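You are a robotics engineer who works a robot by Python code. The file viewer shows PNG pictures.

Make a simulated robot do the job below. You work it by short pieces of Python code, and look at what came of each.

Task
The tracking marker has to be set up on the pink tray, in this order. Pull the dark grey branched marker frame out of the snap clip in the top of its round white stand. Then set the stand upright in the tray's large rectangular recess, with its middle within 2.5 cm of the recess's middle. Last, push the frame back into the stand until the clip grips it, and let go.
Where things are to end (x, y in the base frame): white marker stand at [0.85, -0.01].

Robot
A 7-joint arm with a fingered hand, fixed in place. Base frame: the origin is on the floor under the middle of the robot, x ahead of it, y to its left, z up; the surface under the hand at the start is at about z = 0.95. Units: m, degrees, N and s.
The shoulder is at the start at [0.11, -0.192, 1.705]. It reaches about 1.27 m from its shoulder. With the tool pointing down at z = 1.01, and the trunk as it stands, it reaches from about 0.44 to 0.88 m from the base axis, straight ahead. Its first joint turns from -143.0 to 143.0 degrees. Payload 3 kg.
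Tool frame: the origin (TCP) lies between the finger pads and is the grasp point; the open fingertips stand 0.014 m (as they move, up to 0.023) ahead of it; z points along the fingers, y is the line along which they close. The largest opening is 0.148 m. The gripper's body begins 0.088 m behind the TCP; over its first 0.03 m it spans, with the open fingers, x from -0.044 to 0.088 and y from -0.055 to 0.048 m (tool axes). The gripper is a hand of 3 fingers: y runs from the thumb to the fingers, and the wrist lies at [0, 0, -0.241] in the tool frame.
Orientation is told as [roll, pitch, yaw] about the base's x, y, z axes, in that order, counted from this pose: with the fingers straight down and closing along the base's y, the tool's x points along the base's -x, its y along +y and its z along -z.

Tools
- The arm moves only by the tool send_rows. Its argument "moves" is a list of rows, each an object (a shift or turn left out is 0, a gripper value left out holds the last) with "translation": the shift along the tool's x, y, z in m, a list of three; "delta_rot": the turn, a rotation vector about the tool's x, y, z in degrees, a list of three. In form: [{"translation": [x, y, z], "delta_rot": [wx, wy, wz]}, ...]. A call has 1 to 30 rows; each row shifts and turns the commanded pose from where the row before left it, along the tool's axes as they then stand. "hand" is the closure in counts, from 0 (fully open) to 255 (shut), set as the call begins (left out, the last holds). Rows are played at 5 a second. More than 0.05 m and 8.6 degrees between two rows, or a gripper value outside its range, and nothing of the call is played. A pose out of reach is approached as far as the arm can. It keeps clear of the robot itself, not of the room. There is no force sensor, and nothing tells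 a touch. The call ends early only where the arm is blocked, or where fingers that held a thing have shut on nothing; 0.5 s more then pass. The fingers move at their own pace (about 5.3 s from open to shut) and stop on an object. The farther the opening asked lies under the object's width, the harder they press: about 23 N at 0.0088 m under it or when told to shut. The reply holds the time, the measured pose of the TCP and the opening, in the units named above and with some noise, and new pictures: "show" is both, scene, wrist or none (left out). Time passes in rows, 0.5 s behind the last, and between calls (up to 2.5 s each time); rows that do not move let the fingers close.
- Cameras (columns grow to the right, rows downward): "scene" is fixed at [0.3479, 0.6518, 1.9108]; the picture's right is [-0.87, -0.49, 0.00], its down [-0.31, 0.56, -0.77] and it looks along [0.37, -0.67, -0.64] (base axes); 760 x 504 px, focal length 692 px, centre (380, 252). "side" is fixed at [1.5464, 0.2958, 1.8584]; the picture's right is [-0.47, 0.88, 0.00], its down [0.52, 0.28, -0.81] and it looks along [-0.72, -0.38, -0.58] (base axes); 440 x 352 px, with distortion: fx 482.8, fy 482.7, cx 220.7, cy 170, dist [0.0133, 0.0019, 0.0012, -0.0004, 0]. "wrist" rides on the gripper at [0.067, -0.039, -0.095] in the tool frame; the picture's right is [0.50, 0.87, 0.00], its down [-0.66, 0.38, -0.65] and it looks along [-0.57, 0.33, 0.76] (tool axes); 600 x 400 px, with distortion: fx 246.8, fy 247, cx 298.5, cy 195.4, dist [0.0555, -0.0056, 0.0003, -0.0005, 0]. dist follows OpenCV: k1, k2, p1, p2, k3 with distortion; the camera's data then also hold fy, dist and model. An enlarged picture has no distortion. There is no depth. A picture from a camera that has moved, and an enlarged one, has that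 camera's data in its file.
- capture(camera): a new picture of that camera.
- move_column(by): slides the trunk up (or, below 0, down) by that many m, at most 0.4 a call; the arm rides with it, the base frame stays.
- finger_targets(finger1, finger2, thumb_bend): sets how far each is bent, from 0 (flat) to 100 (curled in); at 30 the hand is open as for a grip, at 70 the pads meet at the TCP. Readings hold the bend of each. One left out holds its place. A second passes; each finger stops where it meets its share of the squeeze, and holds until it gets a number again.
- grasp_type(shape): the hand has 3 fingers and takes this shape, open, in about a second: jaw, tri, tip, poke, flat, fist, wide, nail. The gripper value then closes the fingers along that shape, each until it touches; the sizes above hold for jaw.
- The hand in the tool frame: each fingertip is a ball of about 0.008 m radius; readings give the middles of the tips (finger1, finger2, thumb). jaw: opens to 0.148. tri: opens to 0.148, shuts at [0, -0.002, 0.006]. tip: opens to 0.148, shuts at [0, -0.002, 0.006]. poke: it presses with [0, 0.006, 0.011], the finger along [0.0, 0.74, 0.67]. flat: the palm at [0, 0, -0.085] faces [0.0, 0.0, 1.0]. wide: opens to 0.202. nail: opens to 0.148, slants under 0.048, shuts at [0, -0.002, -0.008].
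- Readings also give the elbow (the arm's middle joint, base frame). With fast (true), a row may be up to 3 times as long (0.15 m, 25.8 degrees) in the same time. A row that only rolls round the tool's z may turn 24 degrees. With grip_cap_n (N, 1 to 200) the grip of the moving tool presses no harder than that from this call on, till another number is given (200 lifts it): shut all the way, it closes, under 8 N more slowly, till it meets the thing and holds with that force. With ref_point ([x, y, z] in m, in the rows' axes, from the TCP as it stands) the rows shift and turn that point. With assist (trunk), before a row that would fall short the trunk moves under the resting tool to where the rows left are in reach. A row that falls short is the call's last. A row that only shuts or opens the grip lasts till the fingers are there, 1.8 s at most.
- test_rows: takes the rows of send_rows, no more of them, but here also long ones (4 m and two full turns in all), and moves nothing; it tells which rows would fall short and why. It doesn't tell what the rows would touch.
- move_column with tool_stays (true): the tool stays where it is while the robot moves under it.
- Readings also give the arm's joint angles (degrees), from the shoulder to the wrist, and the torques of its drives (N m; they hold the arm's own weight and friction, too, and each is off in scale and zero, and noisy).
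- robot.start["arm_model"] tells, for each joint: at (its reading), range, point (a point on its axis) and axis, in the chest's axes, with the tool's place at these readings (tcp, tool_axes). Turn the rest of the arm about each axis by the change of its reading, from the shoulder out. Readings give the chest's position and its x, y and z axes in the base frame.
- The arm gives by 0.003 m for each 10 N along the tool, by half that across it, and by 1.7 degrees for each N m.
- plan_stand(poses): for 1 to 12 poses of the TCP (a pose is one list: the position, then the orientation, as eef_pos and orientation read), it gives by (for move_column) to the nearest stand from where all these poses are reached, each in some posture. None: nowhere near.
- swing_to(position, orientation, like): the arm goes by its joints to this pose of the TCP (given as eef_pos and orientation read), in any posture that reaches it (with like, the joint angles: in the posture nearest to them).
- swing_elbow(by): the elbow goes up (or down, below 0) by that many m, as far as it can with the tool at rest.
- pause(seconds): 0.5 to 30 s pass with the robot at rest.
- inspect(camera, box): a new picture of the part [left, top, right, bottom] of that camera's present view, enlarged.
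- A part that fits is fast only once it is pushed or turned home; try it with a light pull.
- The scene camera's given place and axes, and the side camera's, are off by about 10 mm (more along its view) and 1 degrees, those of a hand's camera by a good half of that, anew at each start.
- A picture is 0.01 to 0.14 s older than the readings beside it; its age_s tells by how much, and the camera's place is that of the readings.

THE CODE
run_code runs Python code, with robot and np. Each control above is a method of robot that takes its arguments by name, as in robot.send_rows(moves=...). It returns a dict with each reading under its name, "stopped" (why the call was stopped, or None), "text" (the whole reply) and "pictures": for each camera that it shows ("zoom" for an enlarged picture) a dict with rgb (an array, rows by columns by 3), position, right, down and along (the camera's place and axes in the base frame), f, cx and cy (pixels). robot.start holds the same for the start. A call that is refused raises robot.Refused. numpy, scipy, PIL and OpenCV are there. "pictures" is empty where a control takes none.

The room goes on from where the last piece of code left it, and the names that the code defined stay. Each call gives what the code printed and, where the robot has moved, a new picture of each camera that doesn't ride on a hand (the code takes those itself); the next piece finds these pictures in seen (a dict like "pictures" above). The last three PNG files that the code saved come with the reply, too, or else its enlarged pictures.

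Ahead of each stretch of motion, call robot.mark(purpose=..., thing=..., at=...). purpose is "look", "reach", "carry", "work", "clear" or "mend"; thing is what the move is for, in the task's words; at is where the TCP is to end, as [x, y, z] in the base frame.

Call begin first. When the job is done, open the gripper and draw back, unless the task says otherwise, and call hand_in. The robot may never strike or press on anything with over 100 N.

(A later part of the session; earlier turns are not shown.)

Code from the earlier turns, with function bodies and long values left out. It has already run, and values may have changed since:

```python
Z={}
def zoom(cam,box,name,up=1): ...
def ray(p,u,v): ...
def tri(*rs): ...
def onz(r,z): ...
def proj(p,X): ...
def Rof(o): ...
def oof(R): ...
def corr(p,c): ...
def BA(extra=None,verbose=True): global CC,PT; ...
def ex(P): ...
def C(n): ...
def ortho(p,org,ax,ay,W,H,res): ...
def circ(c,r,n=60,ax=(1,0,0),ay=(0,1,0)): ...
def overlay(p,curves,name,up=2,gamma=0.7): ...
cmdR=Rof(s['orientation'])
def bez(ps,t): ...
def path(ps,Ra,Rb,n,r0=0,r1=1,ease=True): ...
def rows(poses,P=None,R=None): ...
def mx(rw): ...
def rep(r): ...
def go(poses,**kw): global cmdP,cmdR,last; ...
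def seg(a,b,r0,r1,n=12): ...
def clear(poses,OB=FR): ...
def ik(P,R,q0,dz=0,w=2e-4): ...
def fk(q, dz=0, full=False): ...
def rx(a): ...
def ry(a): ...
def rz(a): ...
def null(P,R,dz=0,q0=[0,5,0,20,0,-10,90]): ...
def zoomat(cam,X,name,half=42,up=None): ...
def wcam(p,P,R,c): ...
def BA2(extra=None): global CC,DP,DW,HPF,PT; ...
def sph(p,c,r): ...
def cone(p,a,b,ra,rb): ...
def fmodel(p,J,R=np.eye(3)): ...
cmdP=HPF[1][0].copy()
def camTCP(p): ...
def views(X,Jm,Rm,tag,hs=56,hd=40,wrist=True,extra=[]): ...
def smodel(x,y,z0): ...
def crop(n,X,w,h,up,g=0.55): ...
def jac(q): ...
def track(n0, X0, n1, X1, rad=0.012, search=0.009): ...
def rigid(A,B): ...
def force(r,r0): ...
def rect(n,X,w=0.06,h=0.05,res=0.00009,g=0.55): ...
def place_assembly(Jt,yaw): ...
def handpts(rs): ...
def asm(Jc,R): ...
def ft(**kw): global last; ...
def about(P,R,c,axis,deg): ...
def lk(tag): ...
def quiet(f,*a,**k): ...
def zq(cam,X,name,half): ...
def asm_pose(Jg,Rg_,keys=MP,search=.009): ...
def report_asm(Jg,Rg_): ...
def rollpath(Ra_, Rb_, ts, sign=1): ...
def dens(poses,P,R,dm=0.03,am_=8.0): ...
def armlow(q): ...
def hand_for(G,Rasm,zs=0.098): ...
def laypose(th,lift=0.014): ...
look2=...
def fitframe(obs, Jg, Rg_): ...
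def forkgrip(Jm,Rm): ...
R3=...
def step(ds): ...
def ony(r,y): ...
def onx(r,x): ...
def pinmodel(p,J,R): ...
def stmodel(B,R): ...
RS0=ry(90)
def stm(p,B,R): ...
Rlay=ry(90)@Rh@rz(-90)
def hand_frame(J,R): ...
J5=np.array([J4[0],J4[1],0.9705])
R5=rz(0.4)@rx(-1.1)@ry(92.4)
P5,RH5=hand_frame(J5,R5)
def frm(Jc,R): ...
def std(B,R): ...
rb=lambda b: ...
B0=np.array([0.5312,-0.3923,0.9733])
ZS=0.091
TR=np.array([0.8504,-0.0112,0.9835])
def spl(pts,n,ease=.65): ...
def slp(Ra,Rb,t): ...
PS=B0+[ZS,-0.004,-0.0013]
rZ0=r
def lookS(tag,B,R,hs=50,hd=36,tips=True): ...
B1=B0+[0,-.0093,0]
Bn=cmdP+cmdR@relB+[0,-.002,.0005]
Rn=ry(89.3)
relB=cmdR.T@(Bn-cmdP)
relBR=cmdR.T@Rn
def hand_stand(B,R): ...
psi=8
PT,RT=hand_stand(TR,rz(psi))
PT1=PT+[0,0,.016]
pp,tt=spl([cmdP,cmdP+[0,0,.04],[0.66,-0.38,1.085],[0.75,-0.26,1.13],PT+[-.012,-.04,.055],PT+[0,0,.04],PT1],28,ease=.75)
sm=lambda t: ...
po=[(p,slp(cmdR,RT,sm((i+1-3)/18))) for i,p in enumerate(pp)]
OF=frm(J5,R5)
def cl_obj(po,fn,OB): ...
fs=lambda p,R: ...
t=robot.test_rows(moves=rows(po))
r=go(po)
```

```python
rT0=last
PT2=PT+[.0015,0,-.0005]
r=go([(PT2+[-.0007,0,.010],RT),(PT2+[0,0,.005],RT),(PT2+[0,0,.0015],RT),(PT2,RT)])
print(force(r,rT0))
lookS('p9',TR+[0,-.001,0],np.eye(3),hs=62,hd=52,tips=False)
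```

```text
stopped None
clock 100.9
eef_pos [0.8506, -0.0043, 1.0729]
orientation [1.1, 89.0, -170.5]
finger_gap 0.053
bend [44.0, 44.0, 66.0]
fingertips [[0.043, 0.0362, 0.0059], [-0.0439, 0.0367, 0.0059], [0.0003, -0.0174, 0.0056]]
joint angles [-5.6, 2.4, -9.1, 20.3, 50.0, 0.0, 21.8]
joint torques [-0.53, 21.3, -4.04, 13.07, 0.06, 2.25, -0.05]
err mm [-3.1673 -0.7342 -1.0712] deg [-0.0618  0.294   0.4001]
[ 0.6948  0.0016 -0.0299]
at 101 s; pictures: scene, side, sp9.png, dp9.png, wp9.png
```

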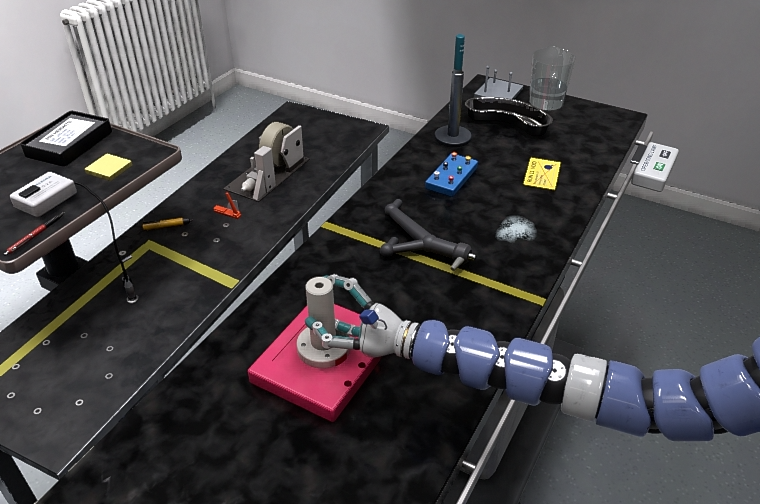

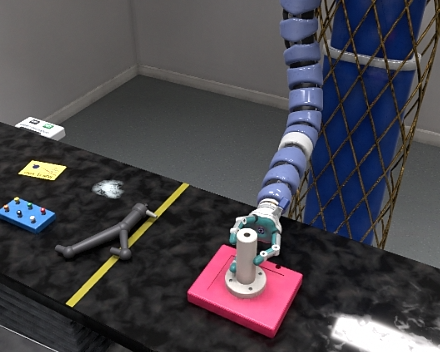

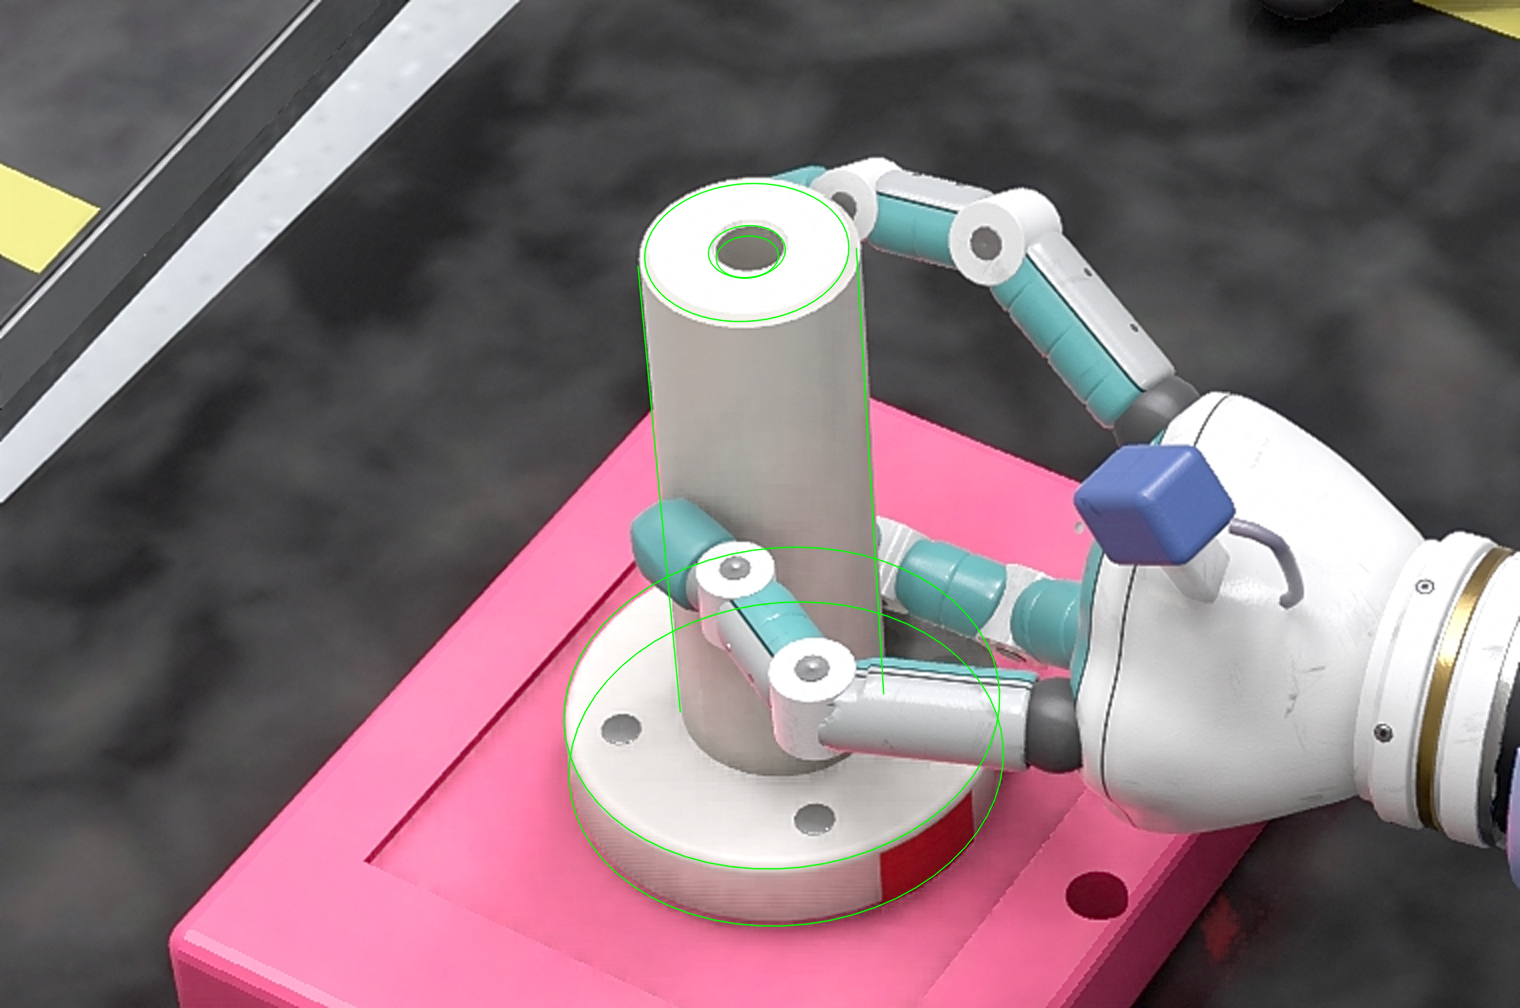

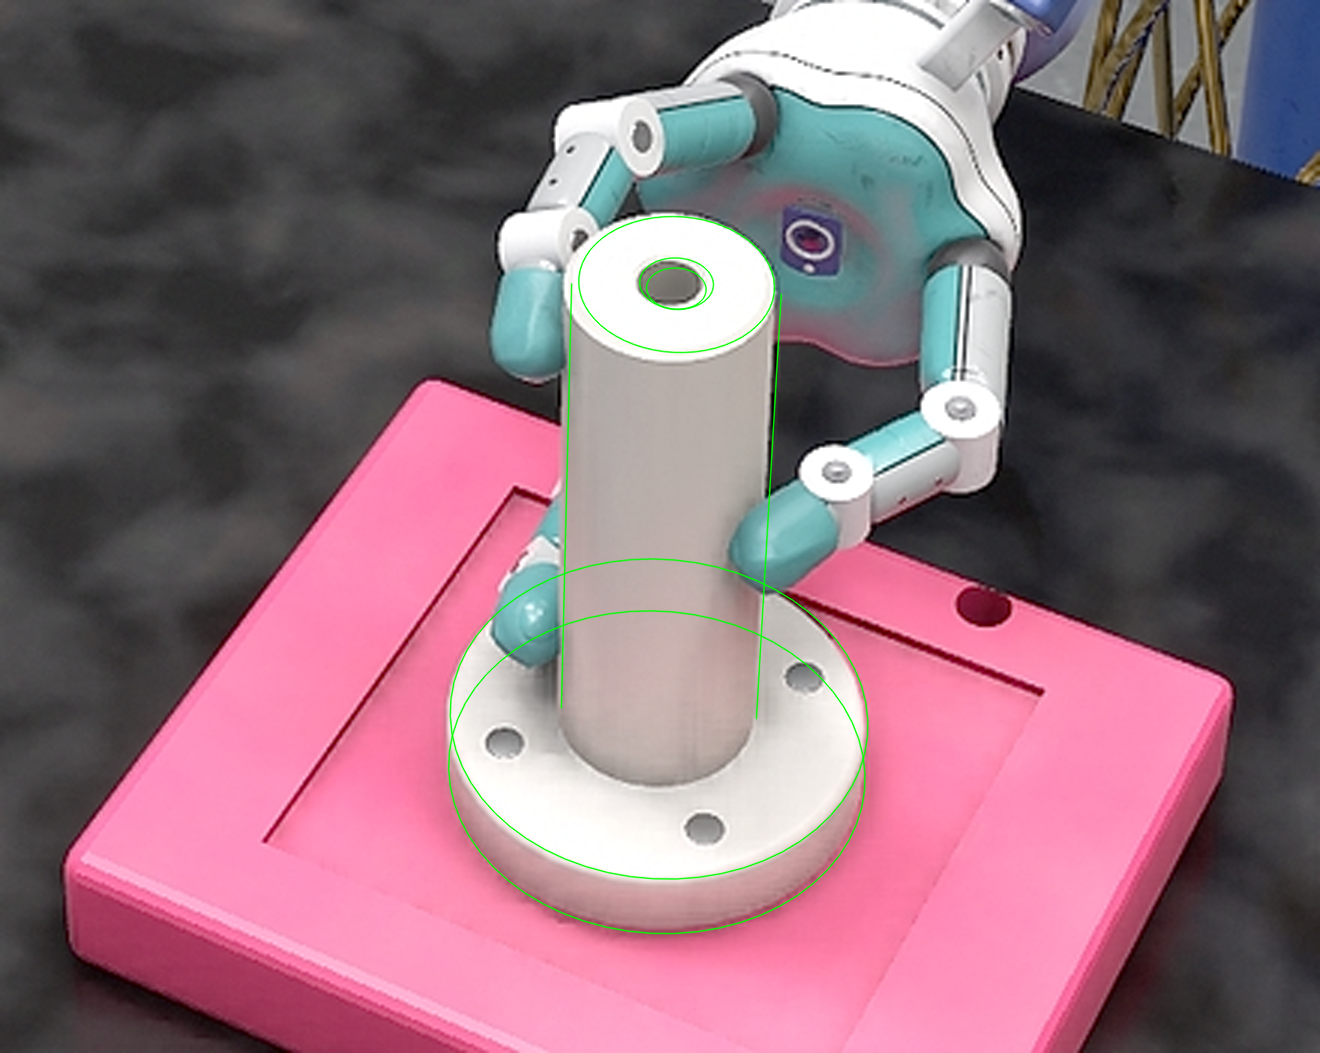

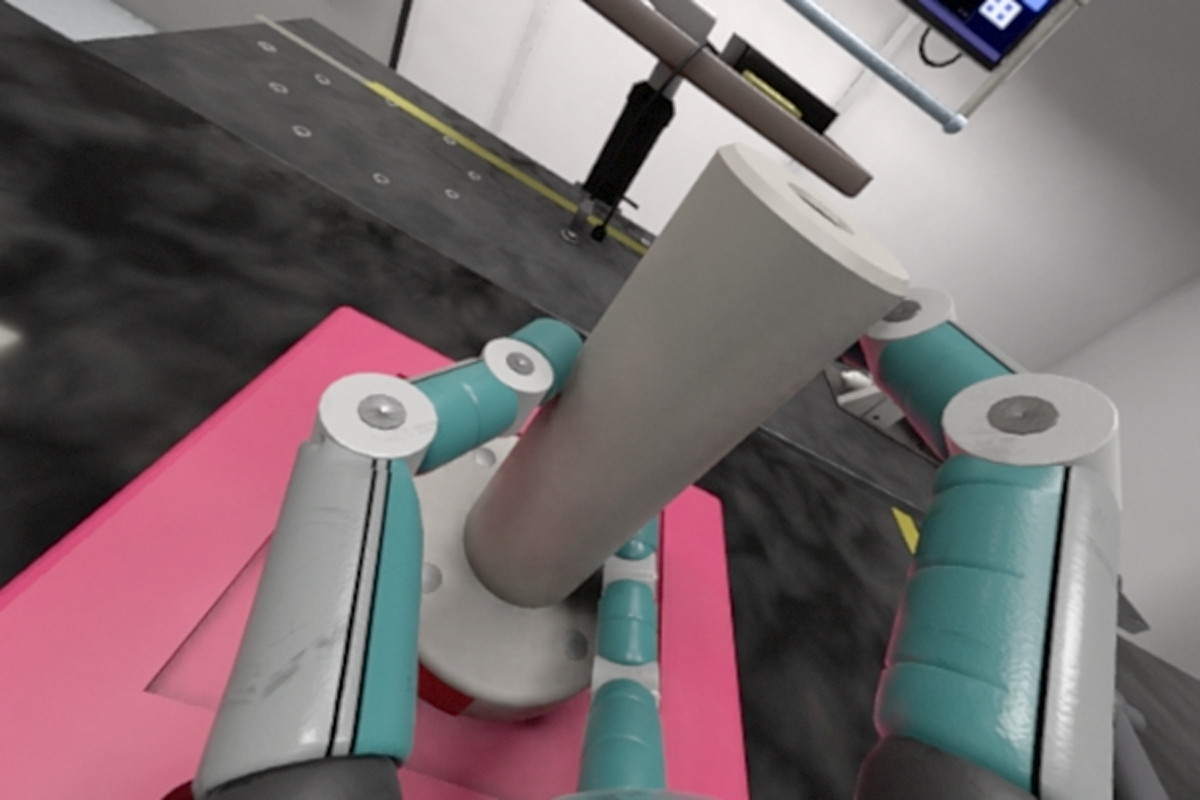

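```python
rT1=last
PT3=PT2+[0,0.0005,-.0028]
r=quiet(go,[(PT2+[0,0,-.0015],RT),(PT3,RT)]);F=force(r,rT1);print(r['eef_pos'],r['joint torques'],F)
if F[2]<-4:
    robot.mark(purpose='clear',thing='white marker stand',at=[float(a) for a in PT3-0.06*RT[:,2]])
    rZ0=rT1
    r=ft(finger1=39,finger2=39,thumb_bend=46)
lookS('p10',TR+[0,-.001,-.001],np.eye(3),hs=62,hd=52,tips=False)
```

```text
[0.852, -0.0024, 1.0714] [0.42, 12.44, -3.79, 4.35, 0.05, 0.44, 0.06] [  4.6798   0.7513 -14.6728]
{'finger1': 39, 'finger2': 39, 'thumb_bend': 46} -> None 103.1 [39.0, 41.0, 44.0] [64.9, 62.9, 53.6] [[0.0549, 0.0347, 0.0062], [-0.0535, 0.0331, 0.0059], [-0.0004, -0.0536, 0.0055]] F [  4.725    1.3453 -13.7743]
at 103 s; pictures: scene, side, sp10.png, dp10.png, wp10.png
```

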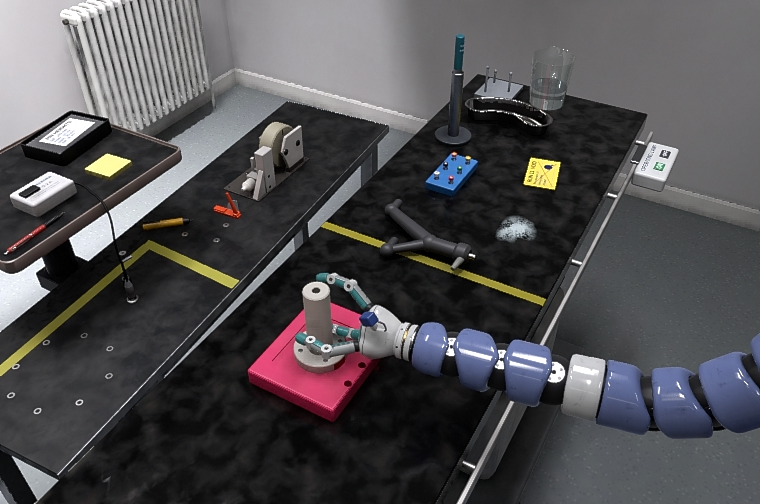

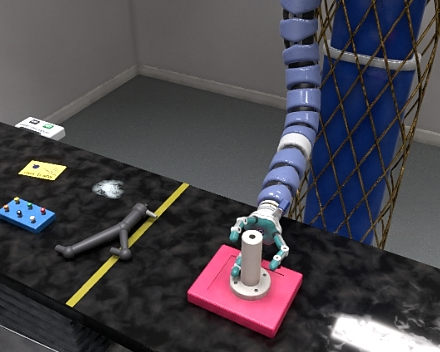

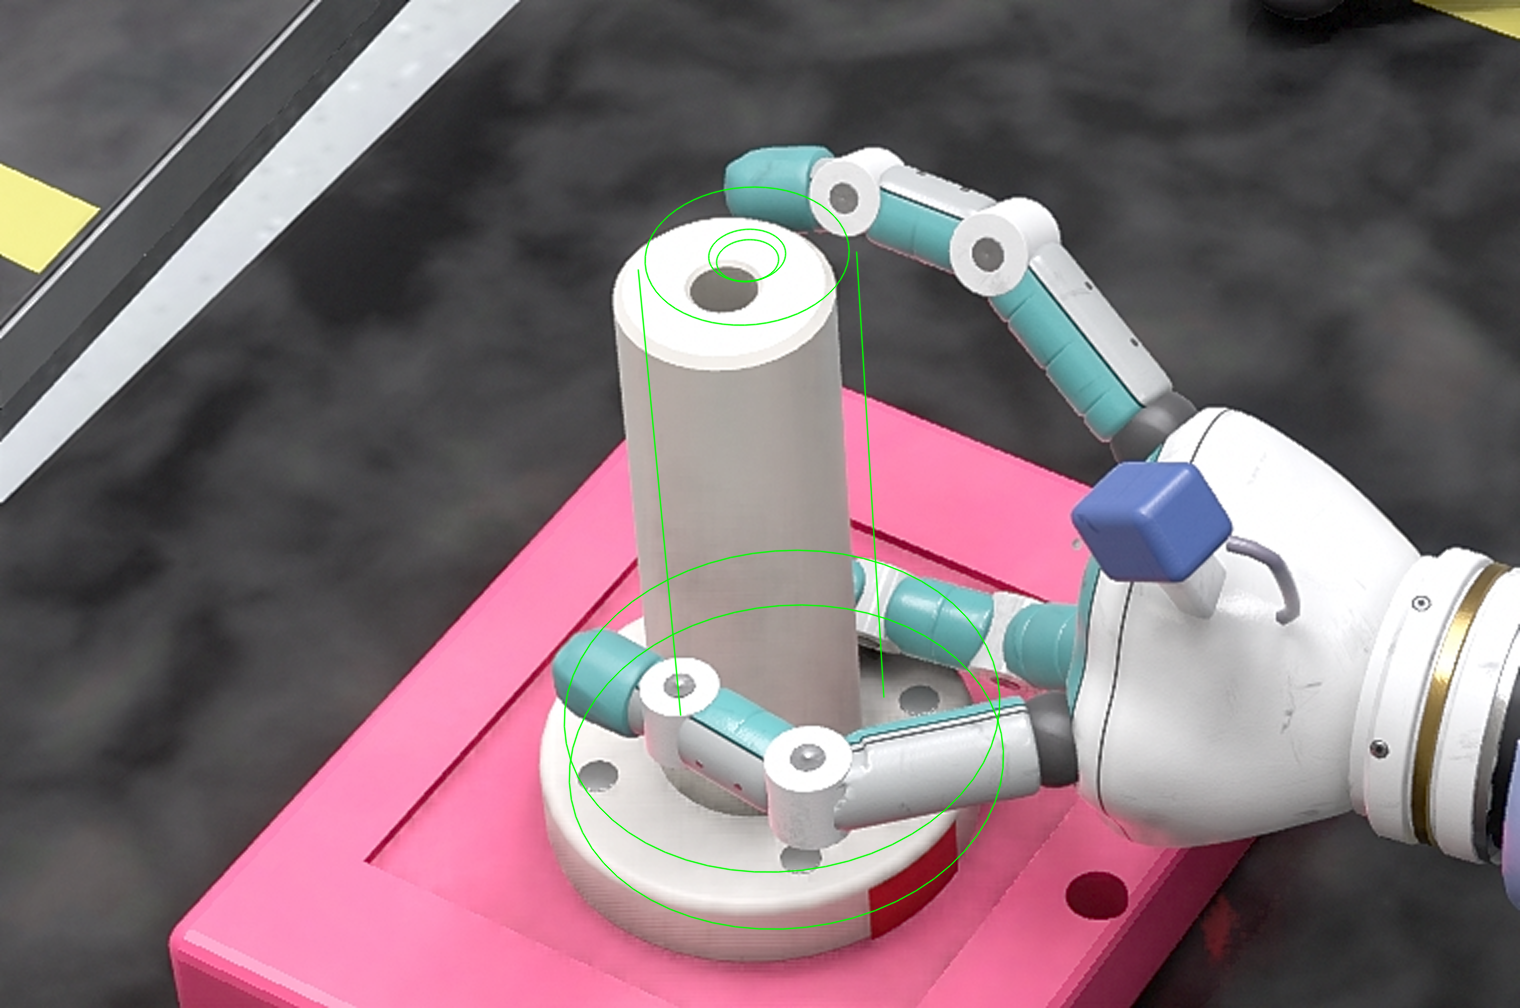

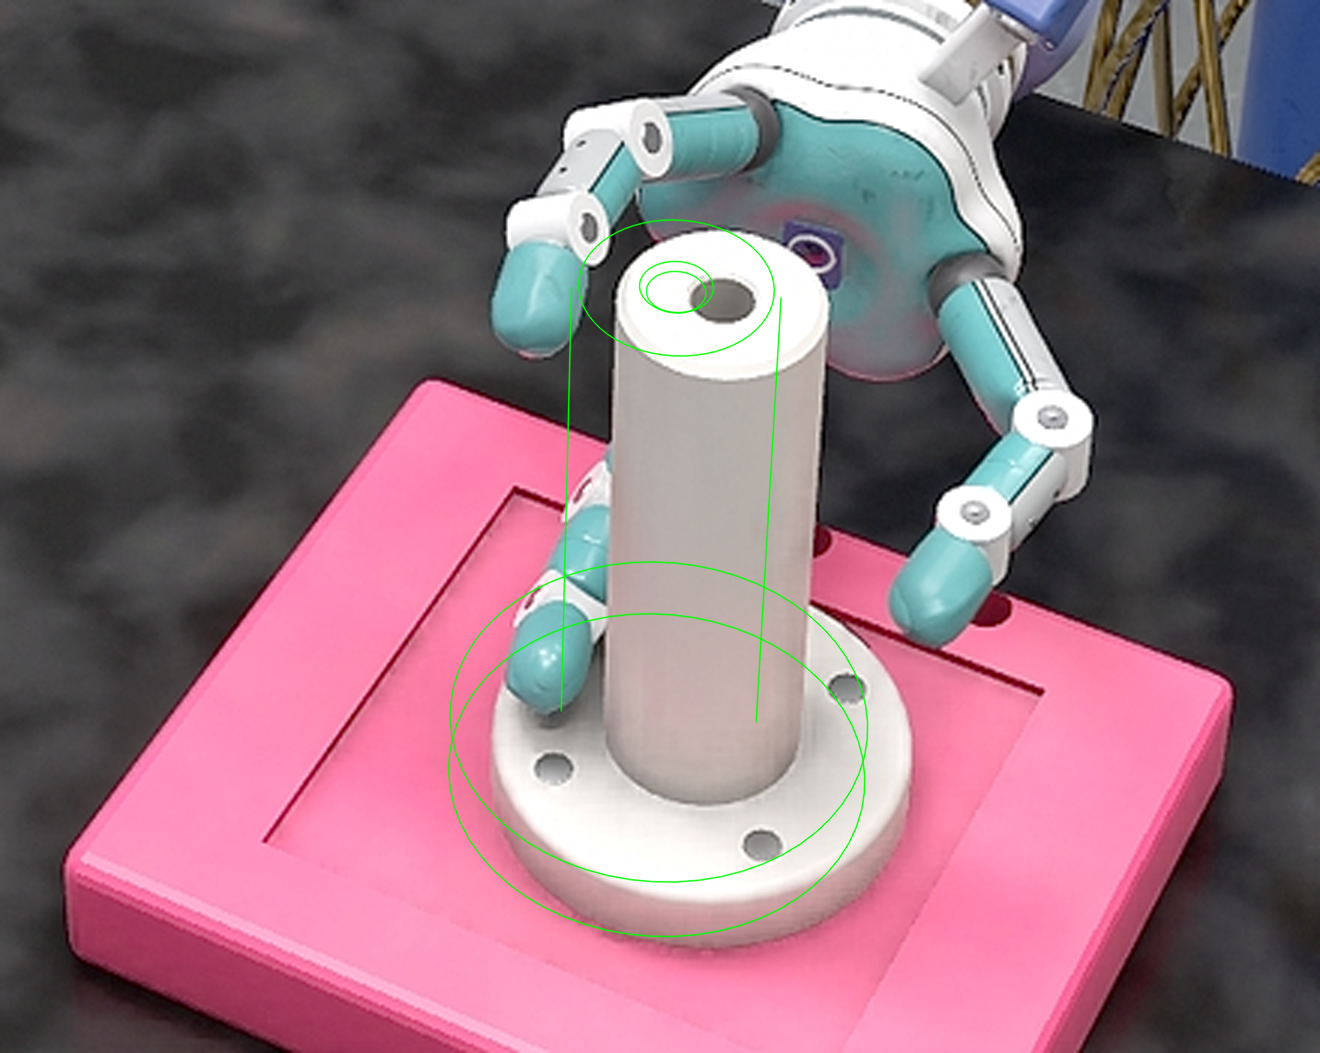

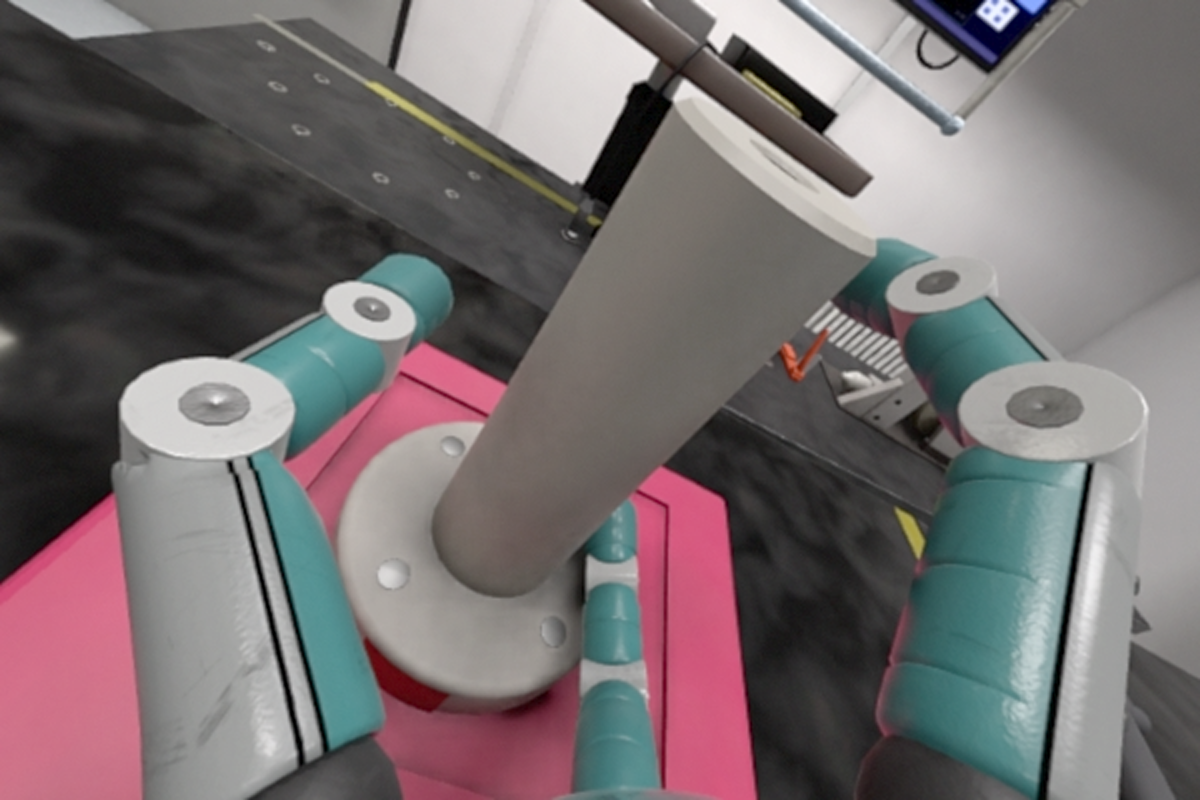

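```python
S=C('sp10');D=C('dp10')
hs_=[tri(ray(S,a/2,b/2),ray(D,c/3,d/3)) for a,b,c,d in ((598,775,762,845),(800,859,846,688))]
print(hs_);zt=np.mean([h[0][2] for h in hs_])
h3=onz(ray(D,553/3,768/3),zt);h4=onz(ray(S,919/2,700/2),zt);print(h3,h4,'centre',(hs_[0][0]+hs_[1][0]+h3+h4)/4)
print('socket',tri(ray(S,724/2,286/2),ray(D,722/3,297/3)))
cen=(hs_[0][0]+hs_[1][0]+h3+h4)/4
for uv in ((869,890),(956,825)):
    q=onz(ray(S,uv[0]/2,uv[1]/2),zt-.002)-cen;print('red edge now',np.degrees(np.arctan2(q[1],q[0])),np.hypot(q[0],q[1]))
for uv in ((845,200),(955,290)):
    q=R3.T@(onx(ray(C('dp3'),uv[0]/3,uv[1]/3),B0[0]+.018)-B0);print('red edge rel. frame, lying',np.degrees(np.arctan2(q[1],q[0])),np.hypot(q[0],q[1]))
look2('p11',J5,R5,zs=.26,hs=50,hd=50,model=lambda p,J,R:fmodel(p,J,R)[:4]+pinmodel(p,J,R))
overlay(C('refS'),[],'refS.png',2)
overlay(C('sp11'),fmodel(C('sp11'),J5,R5)[:4]+pinmodel(None,J5,R5),'sp11.png',2);overlay(C('dp11'),fmodel(C('dp11'),J5,R5)[:4]+pinmodel(None,J5,R5),'dp11.png',3)
```

```text
[(array([0.8736, 0.0245, 1.0031]), [0.0, 0.0]), (array([0.8229, 0.0225, 1.0026]), [0.0003, 0.0003])]
[ 0.8756 -0.0263  1.0028] [ 0.8251 -0.0282  1.0028] centre [ 0.8493 -0.0019  1.0028]
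socket (array([ 0.8491, -0.002 ,  1.1368]), [0.0001, 0.0001])
red edge now 151.26989925837407 0.048920518423949164
red edge now -178.7897758009795 0.04936170546631045
red edge rel. frame, lying 163.8764463301584 0.047897243016221856
red edge rel. frame, lying 131.83872157454033 0.047521809167354635
at 103 s; pictures: refS.png, sp11.png, dp11.png
```

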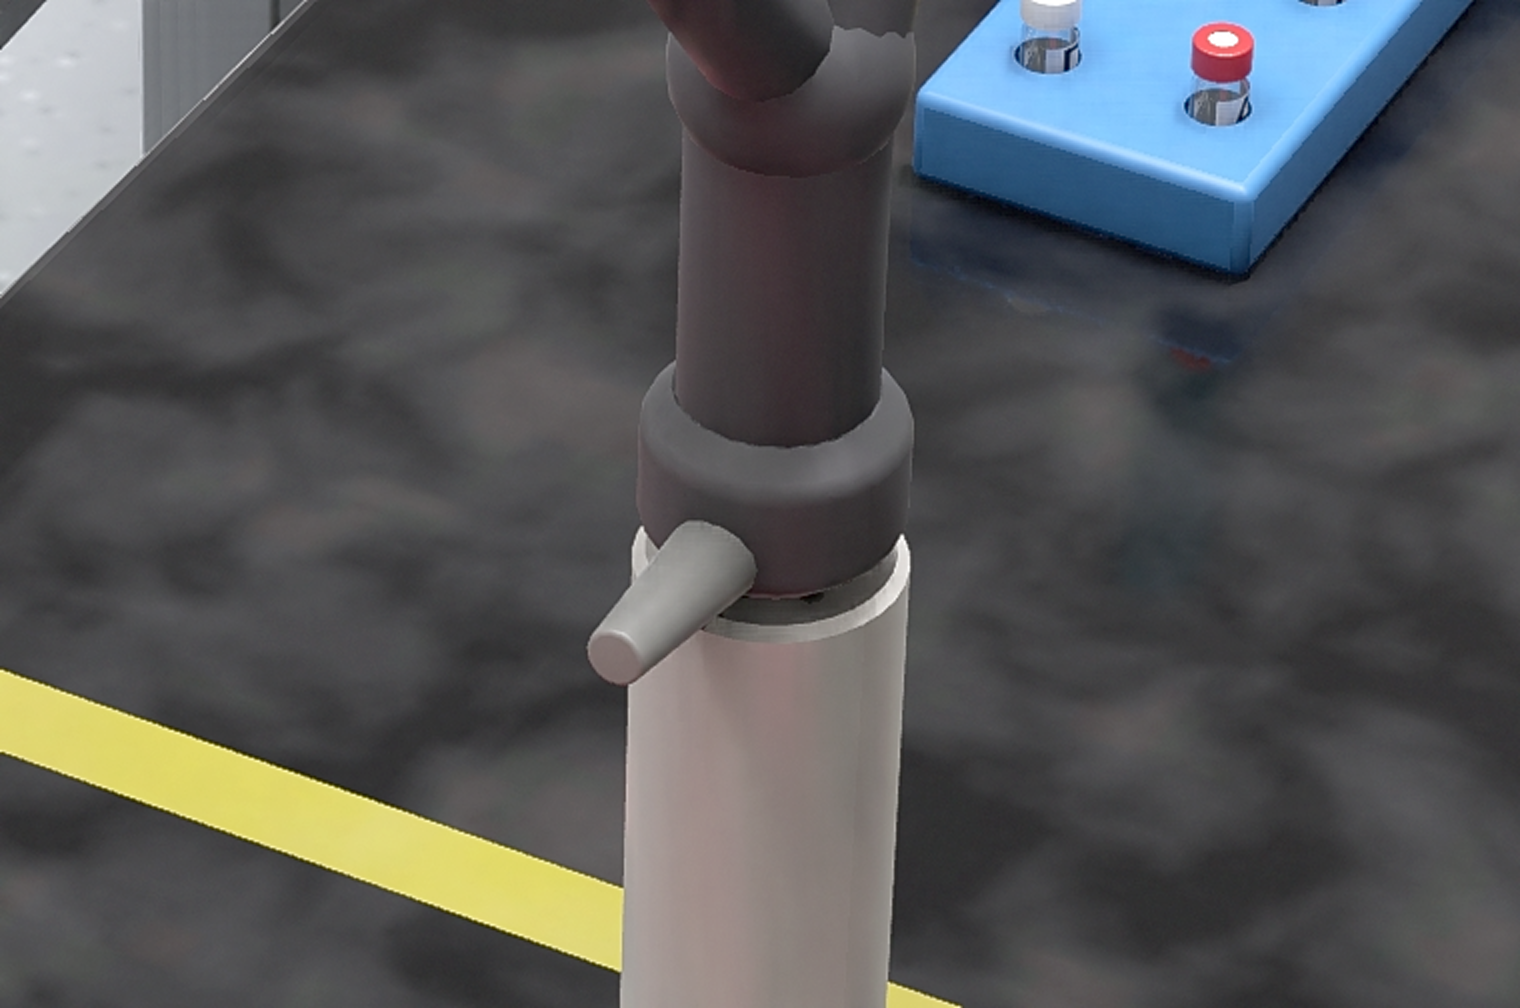

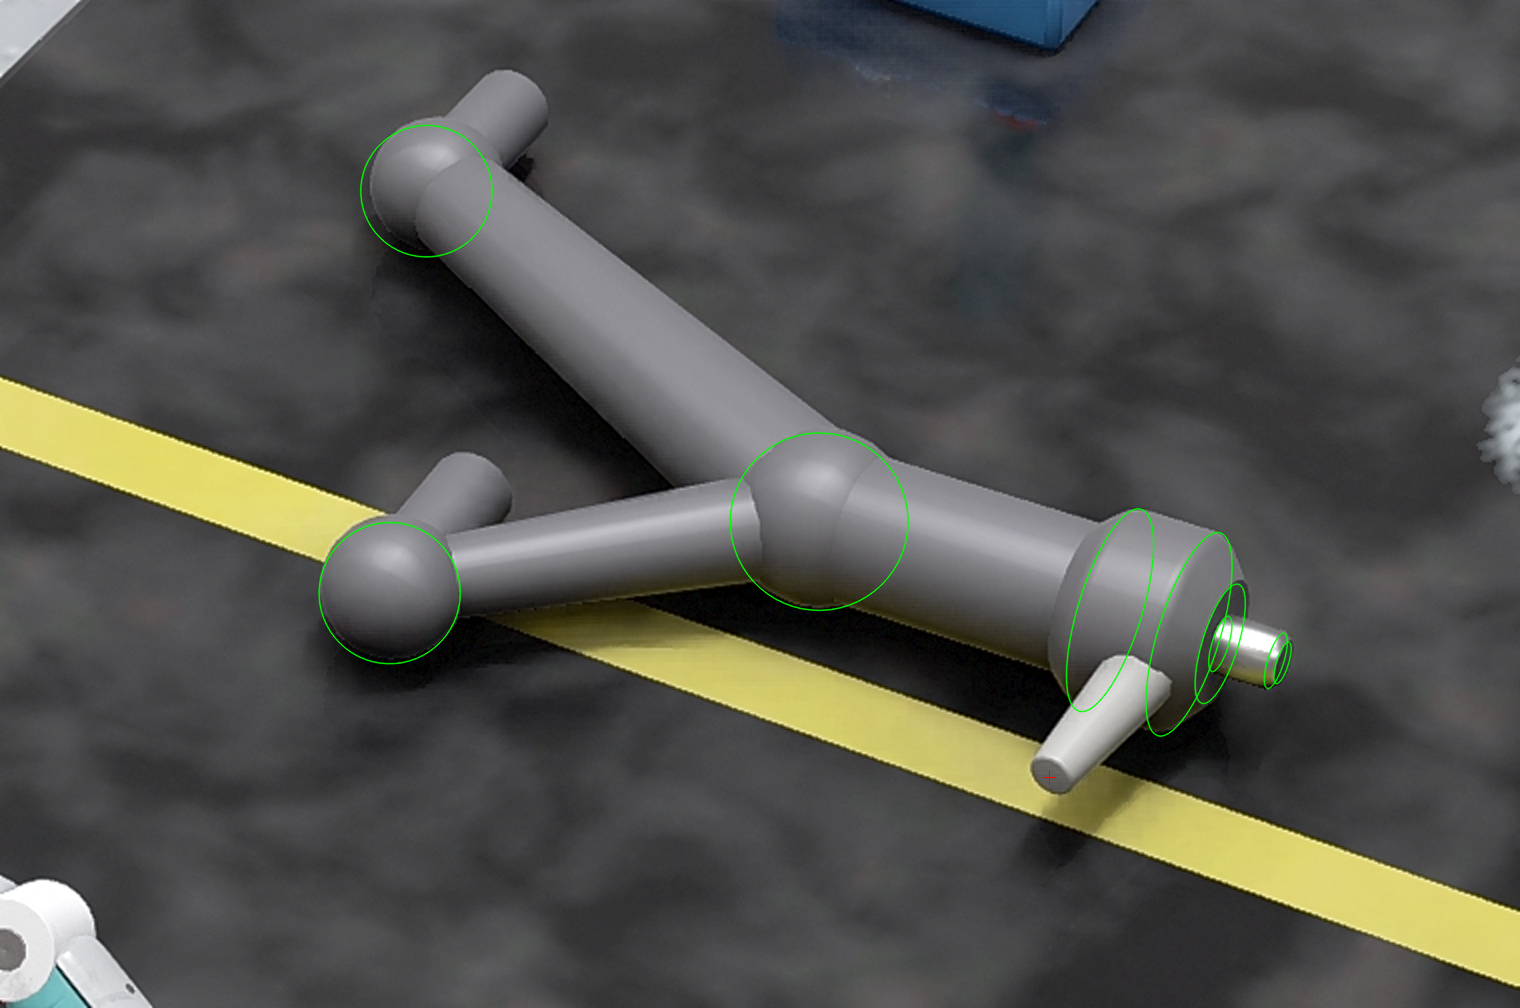

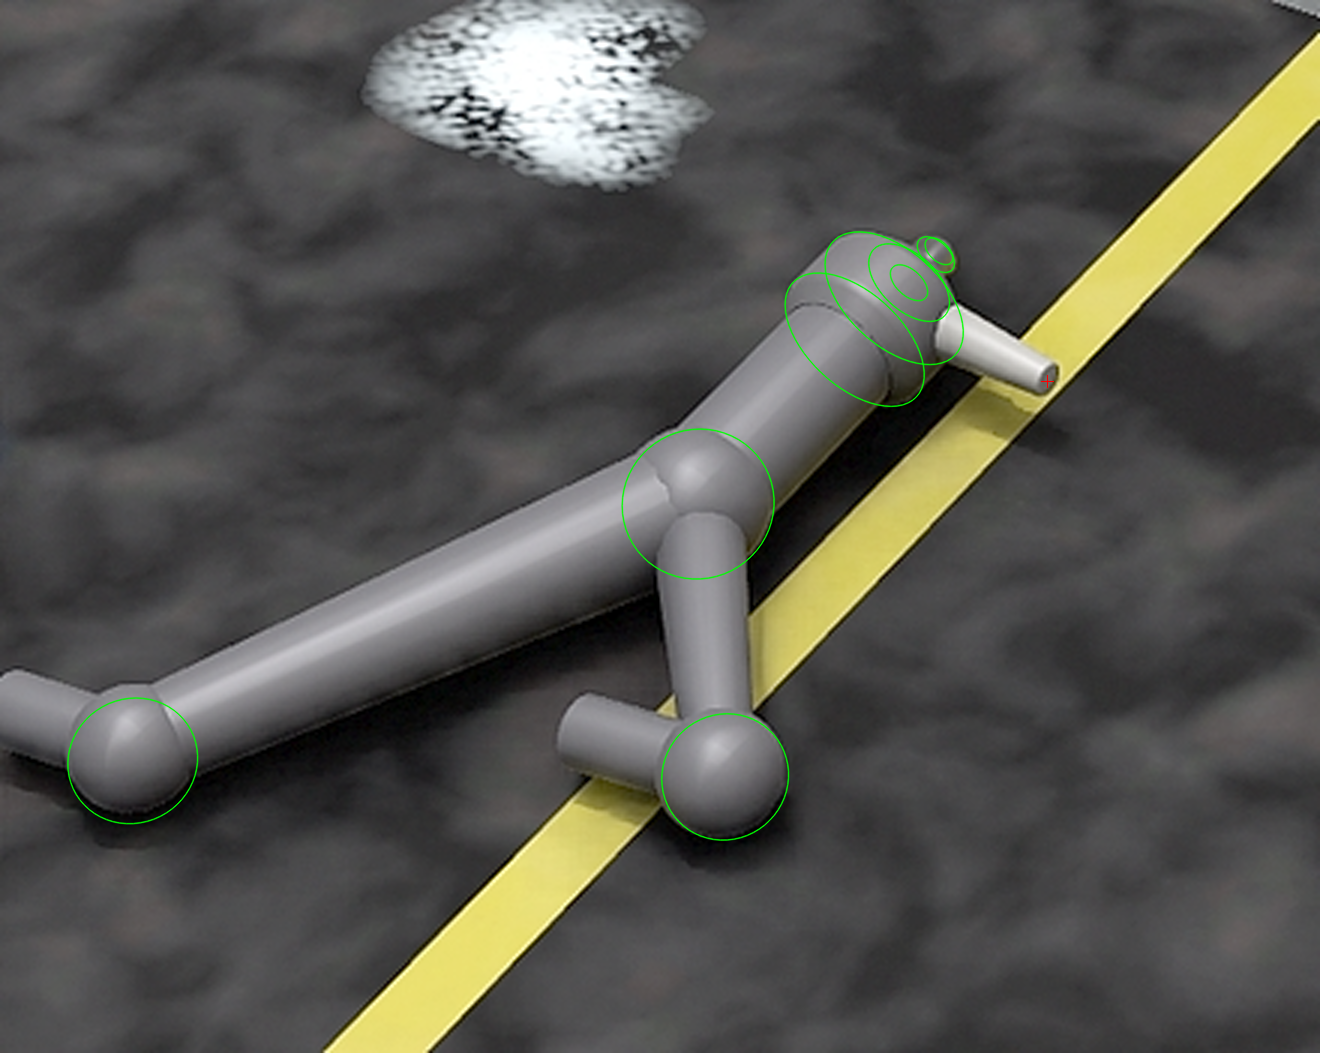

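```python
SK=np.array([0.8492,-0.002,1.1368]);BS=SK-[0,0,.154];OS=std(BS,np.eye(3))
bk=-RT[:,2]
PB=PT3+0.052*bk+[0,-.006,.02]
pp,tt=spl([PT3,PT3+[0,-.002,.012],PT3+0.02*bk+[0,-.004,.016],PB],5,ease=.5)
po1=[(p,RT) for p in pp]
HD=handpts([rb(39),rb(39),rb(45)]);print(clear([(PT3,RT)]+po1,OS))
PG=P5.copy();RG=RH5
pp,tt=spl([PB,PB+[-.02,-.03,.015],[0.775,-0.20,1.11],PG+[-.006,.02,.085],PG+[-.001,0,.05],PG+[-.001,0,.025],PG],22,ease=.85)
po2=[(p,slp(RT,RG,sm((i+1)/17))) for i,p in enumerate(pp)]
print(mx(rows(po2,PB,RT)),clear(po2,OS))
HD=handpts([rb(50.5)]*3);print(clear(po2,OS),clear(po2,OF),[round(p[2],3) for p,_ in po2])
def frame_up(yaw,h):
    return hand_frame(SK+[0,0,.093+h],rz(yaw))
for yaw in (18,):
    PU,RU=frame_up(yaw,.028)
    seq=[po1[-1]]+po2[3::3]+[po2[-1],(PG+[-.005,0,.04],RG),(np.array([.81,-.33,1.10]),slp(RG,RU,.3)),(np.array([.82,-.2,1.22]),slp(RG,RU,.7)),(PU+[0,-.03,.03],RU),(PU,RU),(PU-[0,0,.04],RU),(PU-[0,0,.03]-.1*RU[:,2],RU)]
    t=robot.test_rows(moves=rows(seq));print(yaw,t['text'][:500])
print(list(Z.keys()))
```

```text
[-0.003, 0.004, 0.007, 0.013, 0.022, 0.027]
(np.float64(0.029087573497936555), np.float64(7.358243901143732)) [0.032, 0.032, 0.033, 0.037, 0.046, 0.059, 0.077, 0.098, 0.122, 0.147, 0.164, 0.176, 0.19, 0.205, 0.22, 0.236, 0.249, 0.256, 0.253, 0.249, 0.246, 0.244]
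[0.024, 0.027, 0.03, 0.036, 0.047, 0.062, 0.081, 0.103, 0.126, 0.149, 0.164, 0.176, 0.19, 0.205, 0.22, 0.236, 0.249, 0.256, 0.253, 0.249, 0.246, 0.244] [0.266, 0.258, 0.246, 0.231, 0.214, 0.196, 0.178, 0.158, 0.138, 0.12, 0.107, 0.096, 0.085, 0.071, 0.059, 0.051, 0.043, 0.029, 0.016, 0.009, 0.005, 0.001] [np.float64(1.094), np.float64(1.097), np.float64(1.1), np.float64(1.102), np.float64(1.104), np.float64(1.105), np.float64(1.105), np.float64(1.104), np.float64(1.102), np.float64(1.098), np.float64(1.094), np.float64(1.088), np.float64(1.08), np.float64(1.072), np.float64(1.063), np.float64(1.052), np.float64(1.038), np.float64(1.019), np.float64(1.002), np.float64(0.989), np.float64(0.979), np.float64(0.974)]
18 every row is in reach
fingertips at the last pose, as now bent (base frame): [[0.751, -0.024, 1.301], [0.772, -0.087, 1.216], [0.741, 0.008, 1.201]]
['a', 'b', 'c', 'd', 'e', 'f', 'g', 'h', 'i', 'S0', 'D0', 'refS', 'refD', 'w1', 's1', 'd1', 'w2', 's2', 'd2', 'w0', 's3', 'd3', 'w3', 's4', 'd4', 'w4', 's5', 'd5', 's6', 'd6', 's7', 'd7', 's8', 'd8', 's9', 'd9', 's11', 'd11', 's12', 'd12', 's10', 'd10', 's13', 'd13', 's14', 'd14', 's15', 'd15', 'w15', 's16', 'd16', 'w16', 's17', 'd17', 'w17', 's18', 'd18', 'w18', 's19', 'd19', 'w19', 's20', 'd20', 'w20', 'ts', 'td', 's21', 'd21', 's22', 'd22', 'w22', 's23', 'd23', 'w23', 's24', 'd24', 'w24', 'S1', 'D1', 's25', 'd25', 's26', 'd26', 'w26', 's27', 'd27', 'w27', 's28', 'd28', 's29', 'd29', 'w29', 's30', 'd30', 'w30', 's31', 'd31', 'w31', 's32', 'd32', 'w32', 's33', 'd33', 'w33', 's34', 'd34', 'w34', 's35', 'd35', 'w35', 's36', 'd36', 'w36', 's37', 'd37', 'w37', 'sp1', 'dp1', 'wp1', 'sp2', 'dp2', 'sp3', 'dp3', 'sp4', 'dp4', 'wp4', 'sp5', 'dp5', 'sp6', 'dp6', 'wp6', 'sp7', 'dp7', 'wp7', 'sp8', 'dp8', 'wp8', 'sp9', 'dp9',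 'wp9', 'sp10', 'dp10', 'wp10', 'sp11', 'dp11', 'wp11']
at 103 s; pictures: scene, side
```

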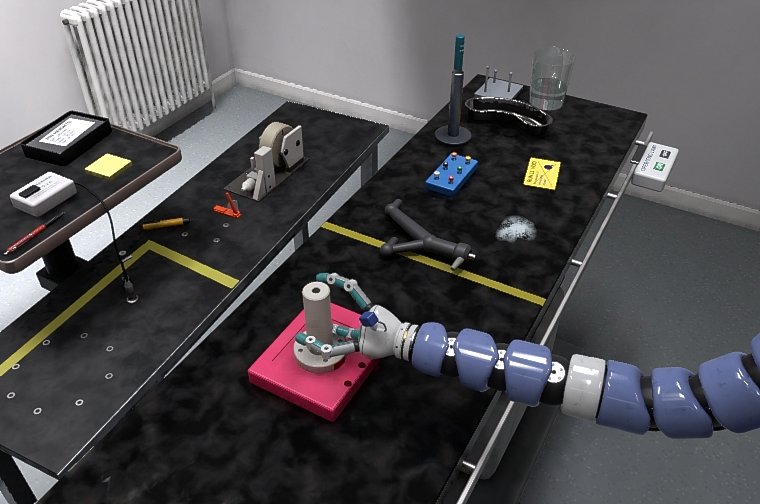

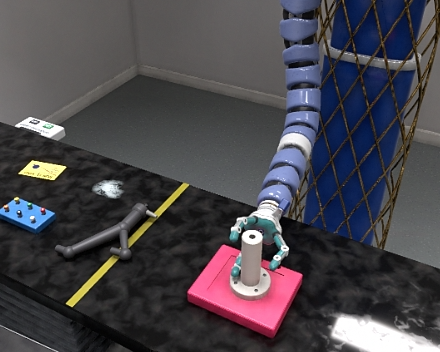

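```python
robot.mark(purpose='clear',thing='white marker stand',at=[float(a) for a in PB])
r=quiet(go,po1);print(r['stopped'],r['eef_pos'],r['bend'])
if not r['stopped']:
    robot.mark(purpose='reach',thing='marker frame',at=[float(a) for a in PG])
    r=go(po2,hand=136)
look2('p12',J5,R5,zs=.26,hs=50,hd=44,model=lambda p,J,R:fmodel(p,J,R)[:4]+pinmodel(p,J,R))
```

```text
None [0.8005, -0.0157, 1.0913] [39.0, 39.0, 43.0]
stopped None
clock 109.5
eef_pos [0.8324, -0.3869, 0.9748]
orientation [-0.7, -2.5, -139.9]
finger_gap 0.0697
bend [52.0, 51.0, 51.0]
fingertips [[0.037, 0.0218, 0.0051], [-0.0367, 0.0207, 0.0059], [-0.0002, -0.0432, 0.006]]
joint angles [43.9, 20.6, -19.5, 5.1, -18.8, -30.0, 42.2]
joint torques [0.99, 20.7, -5.46, 3.62, -0.09, -0.14, 0.05]
err mm [-1.3977  0.6652  0.9476] deg [ 0.0376 -0.0309 -0.0927]
at 110 s; pictures: scene, side, sp12.png, dp12.png, wp12.png
```

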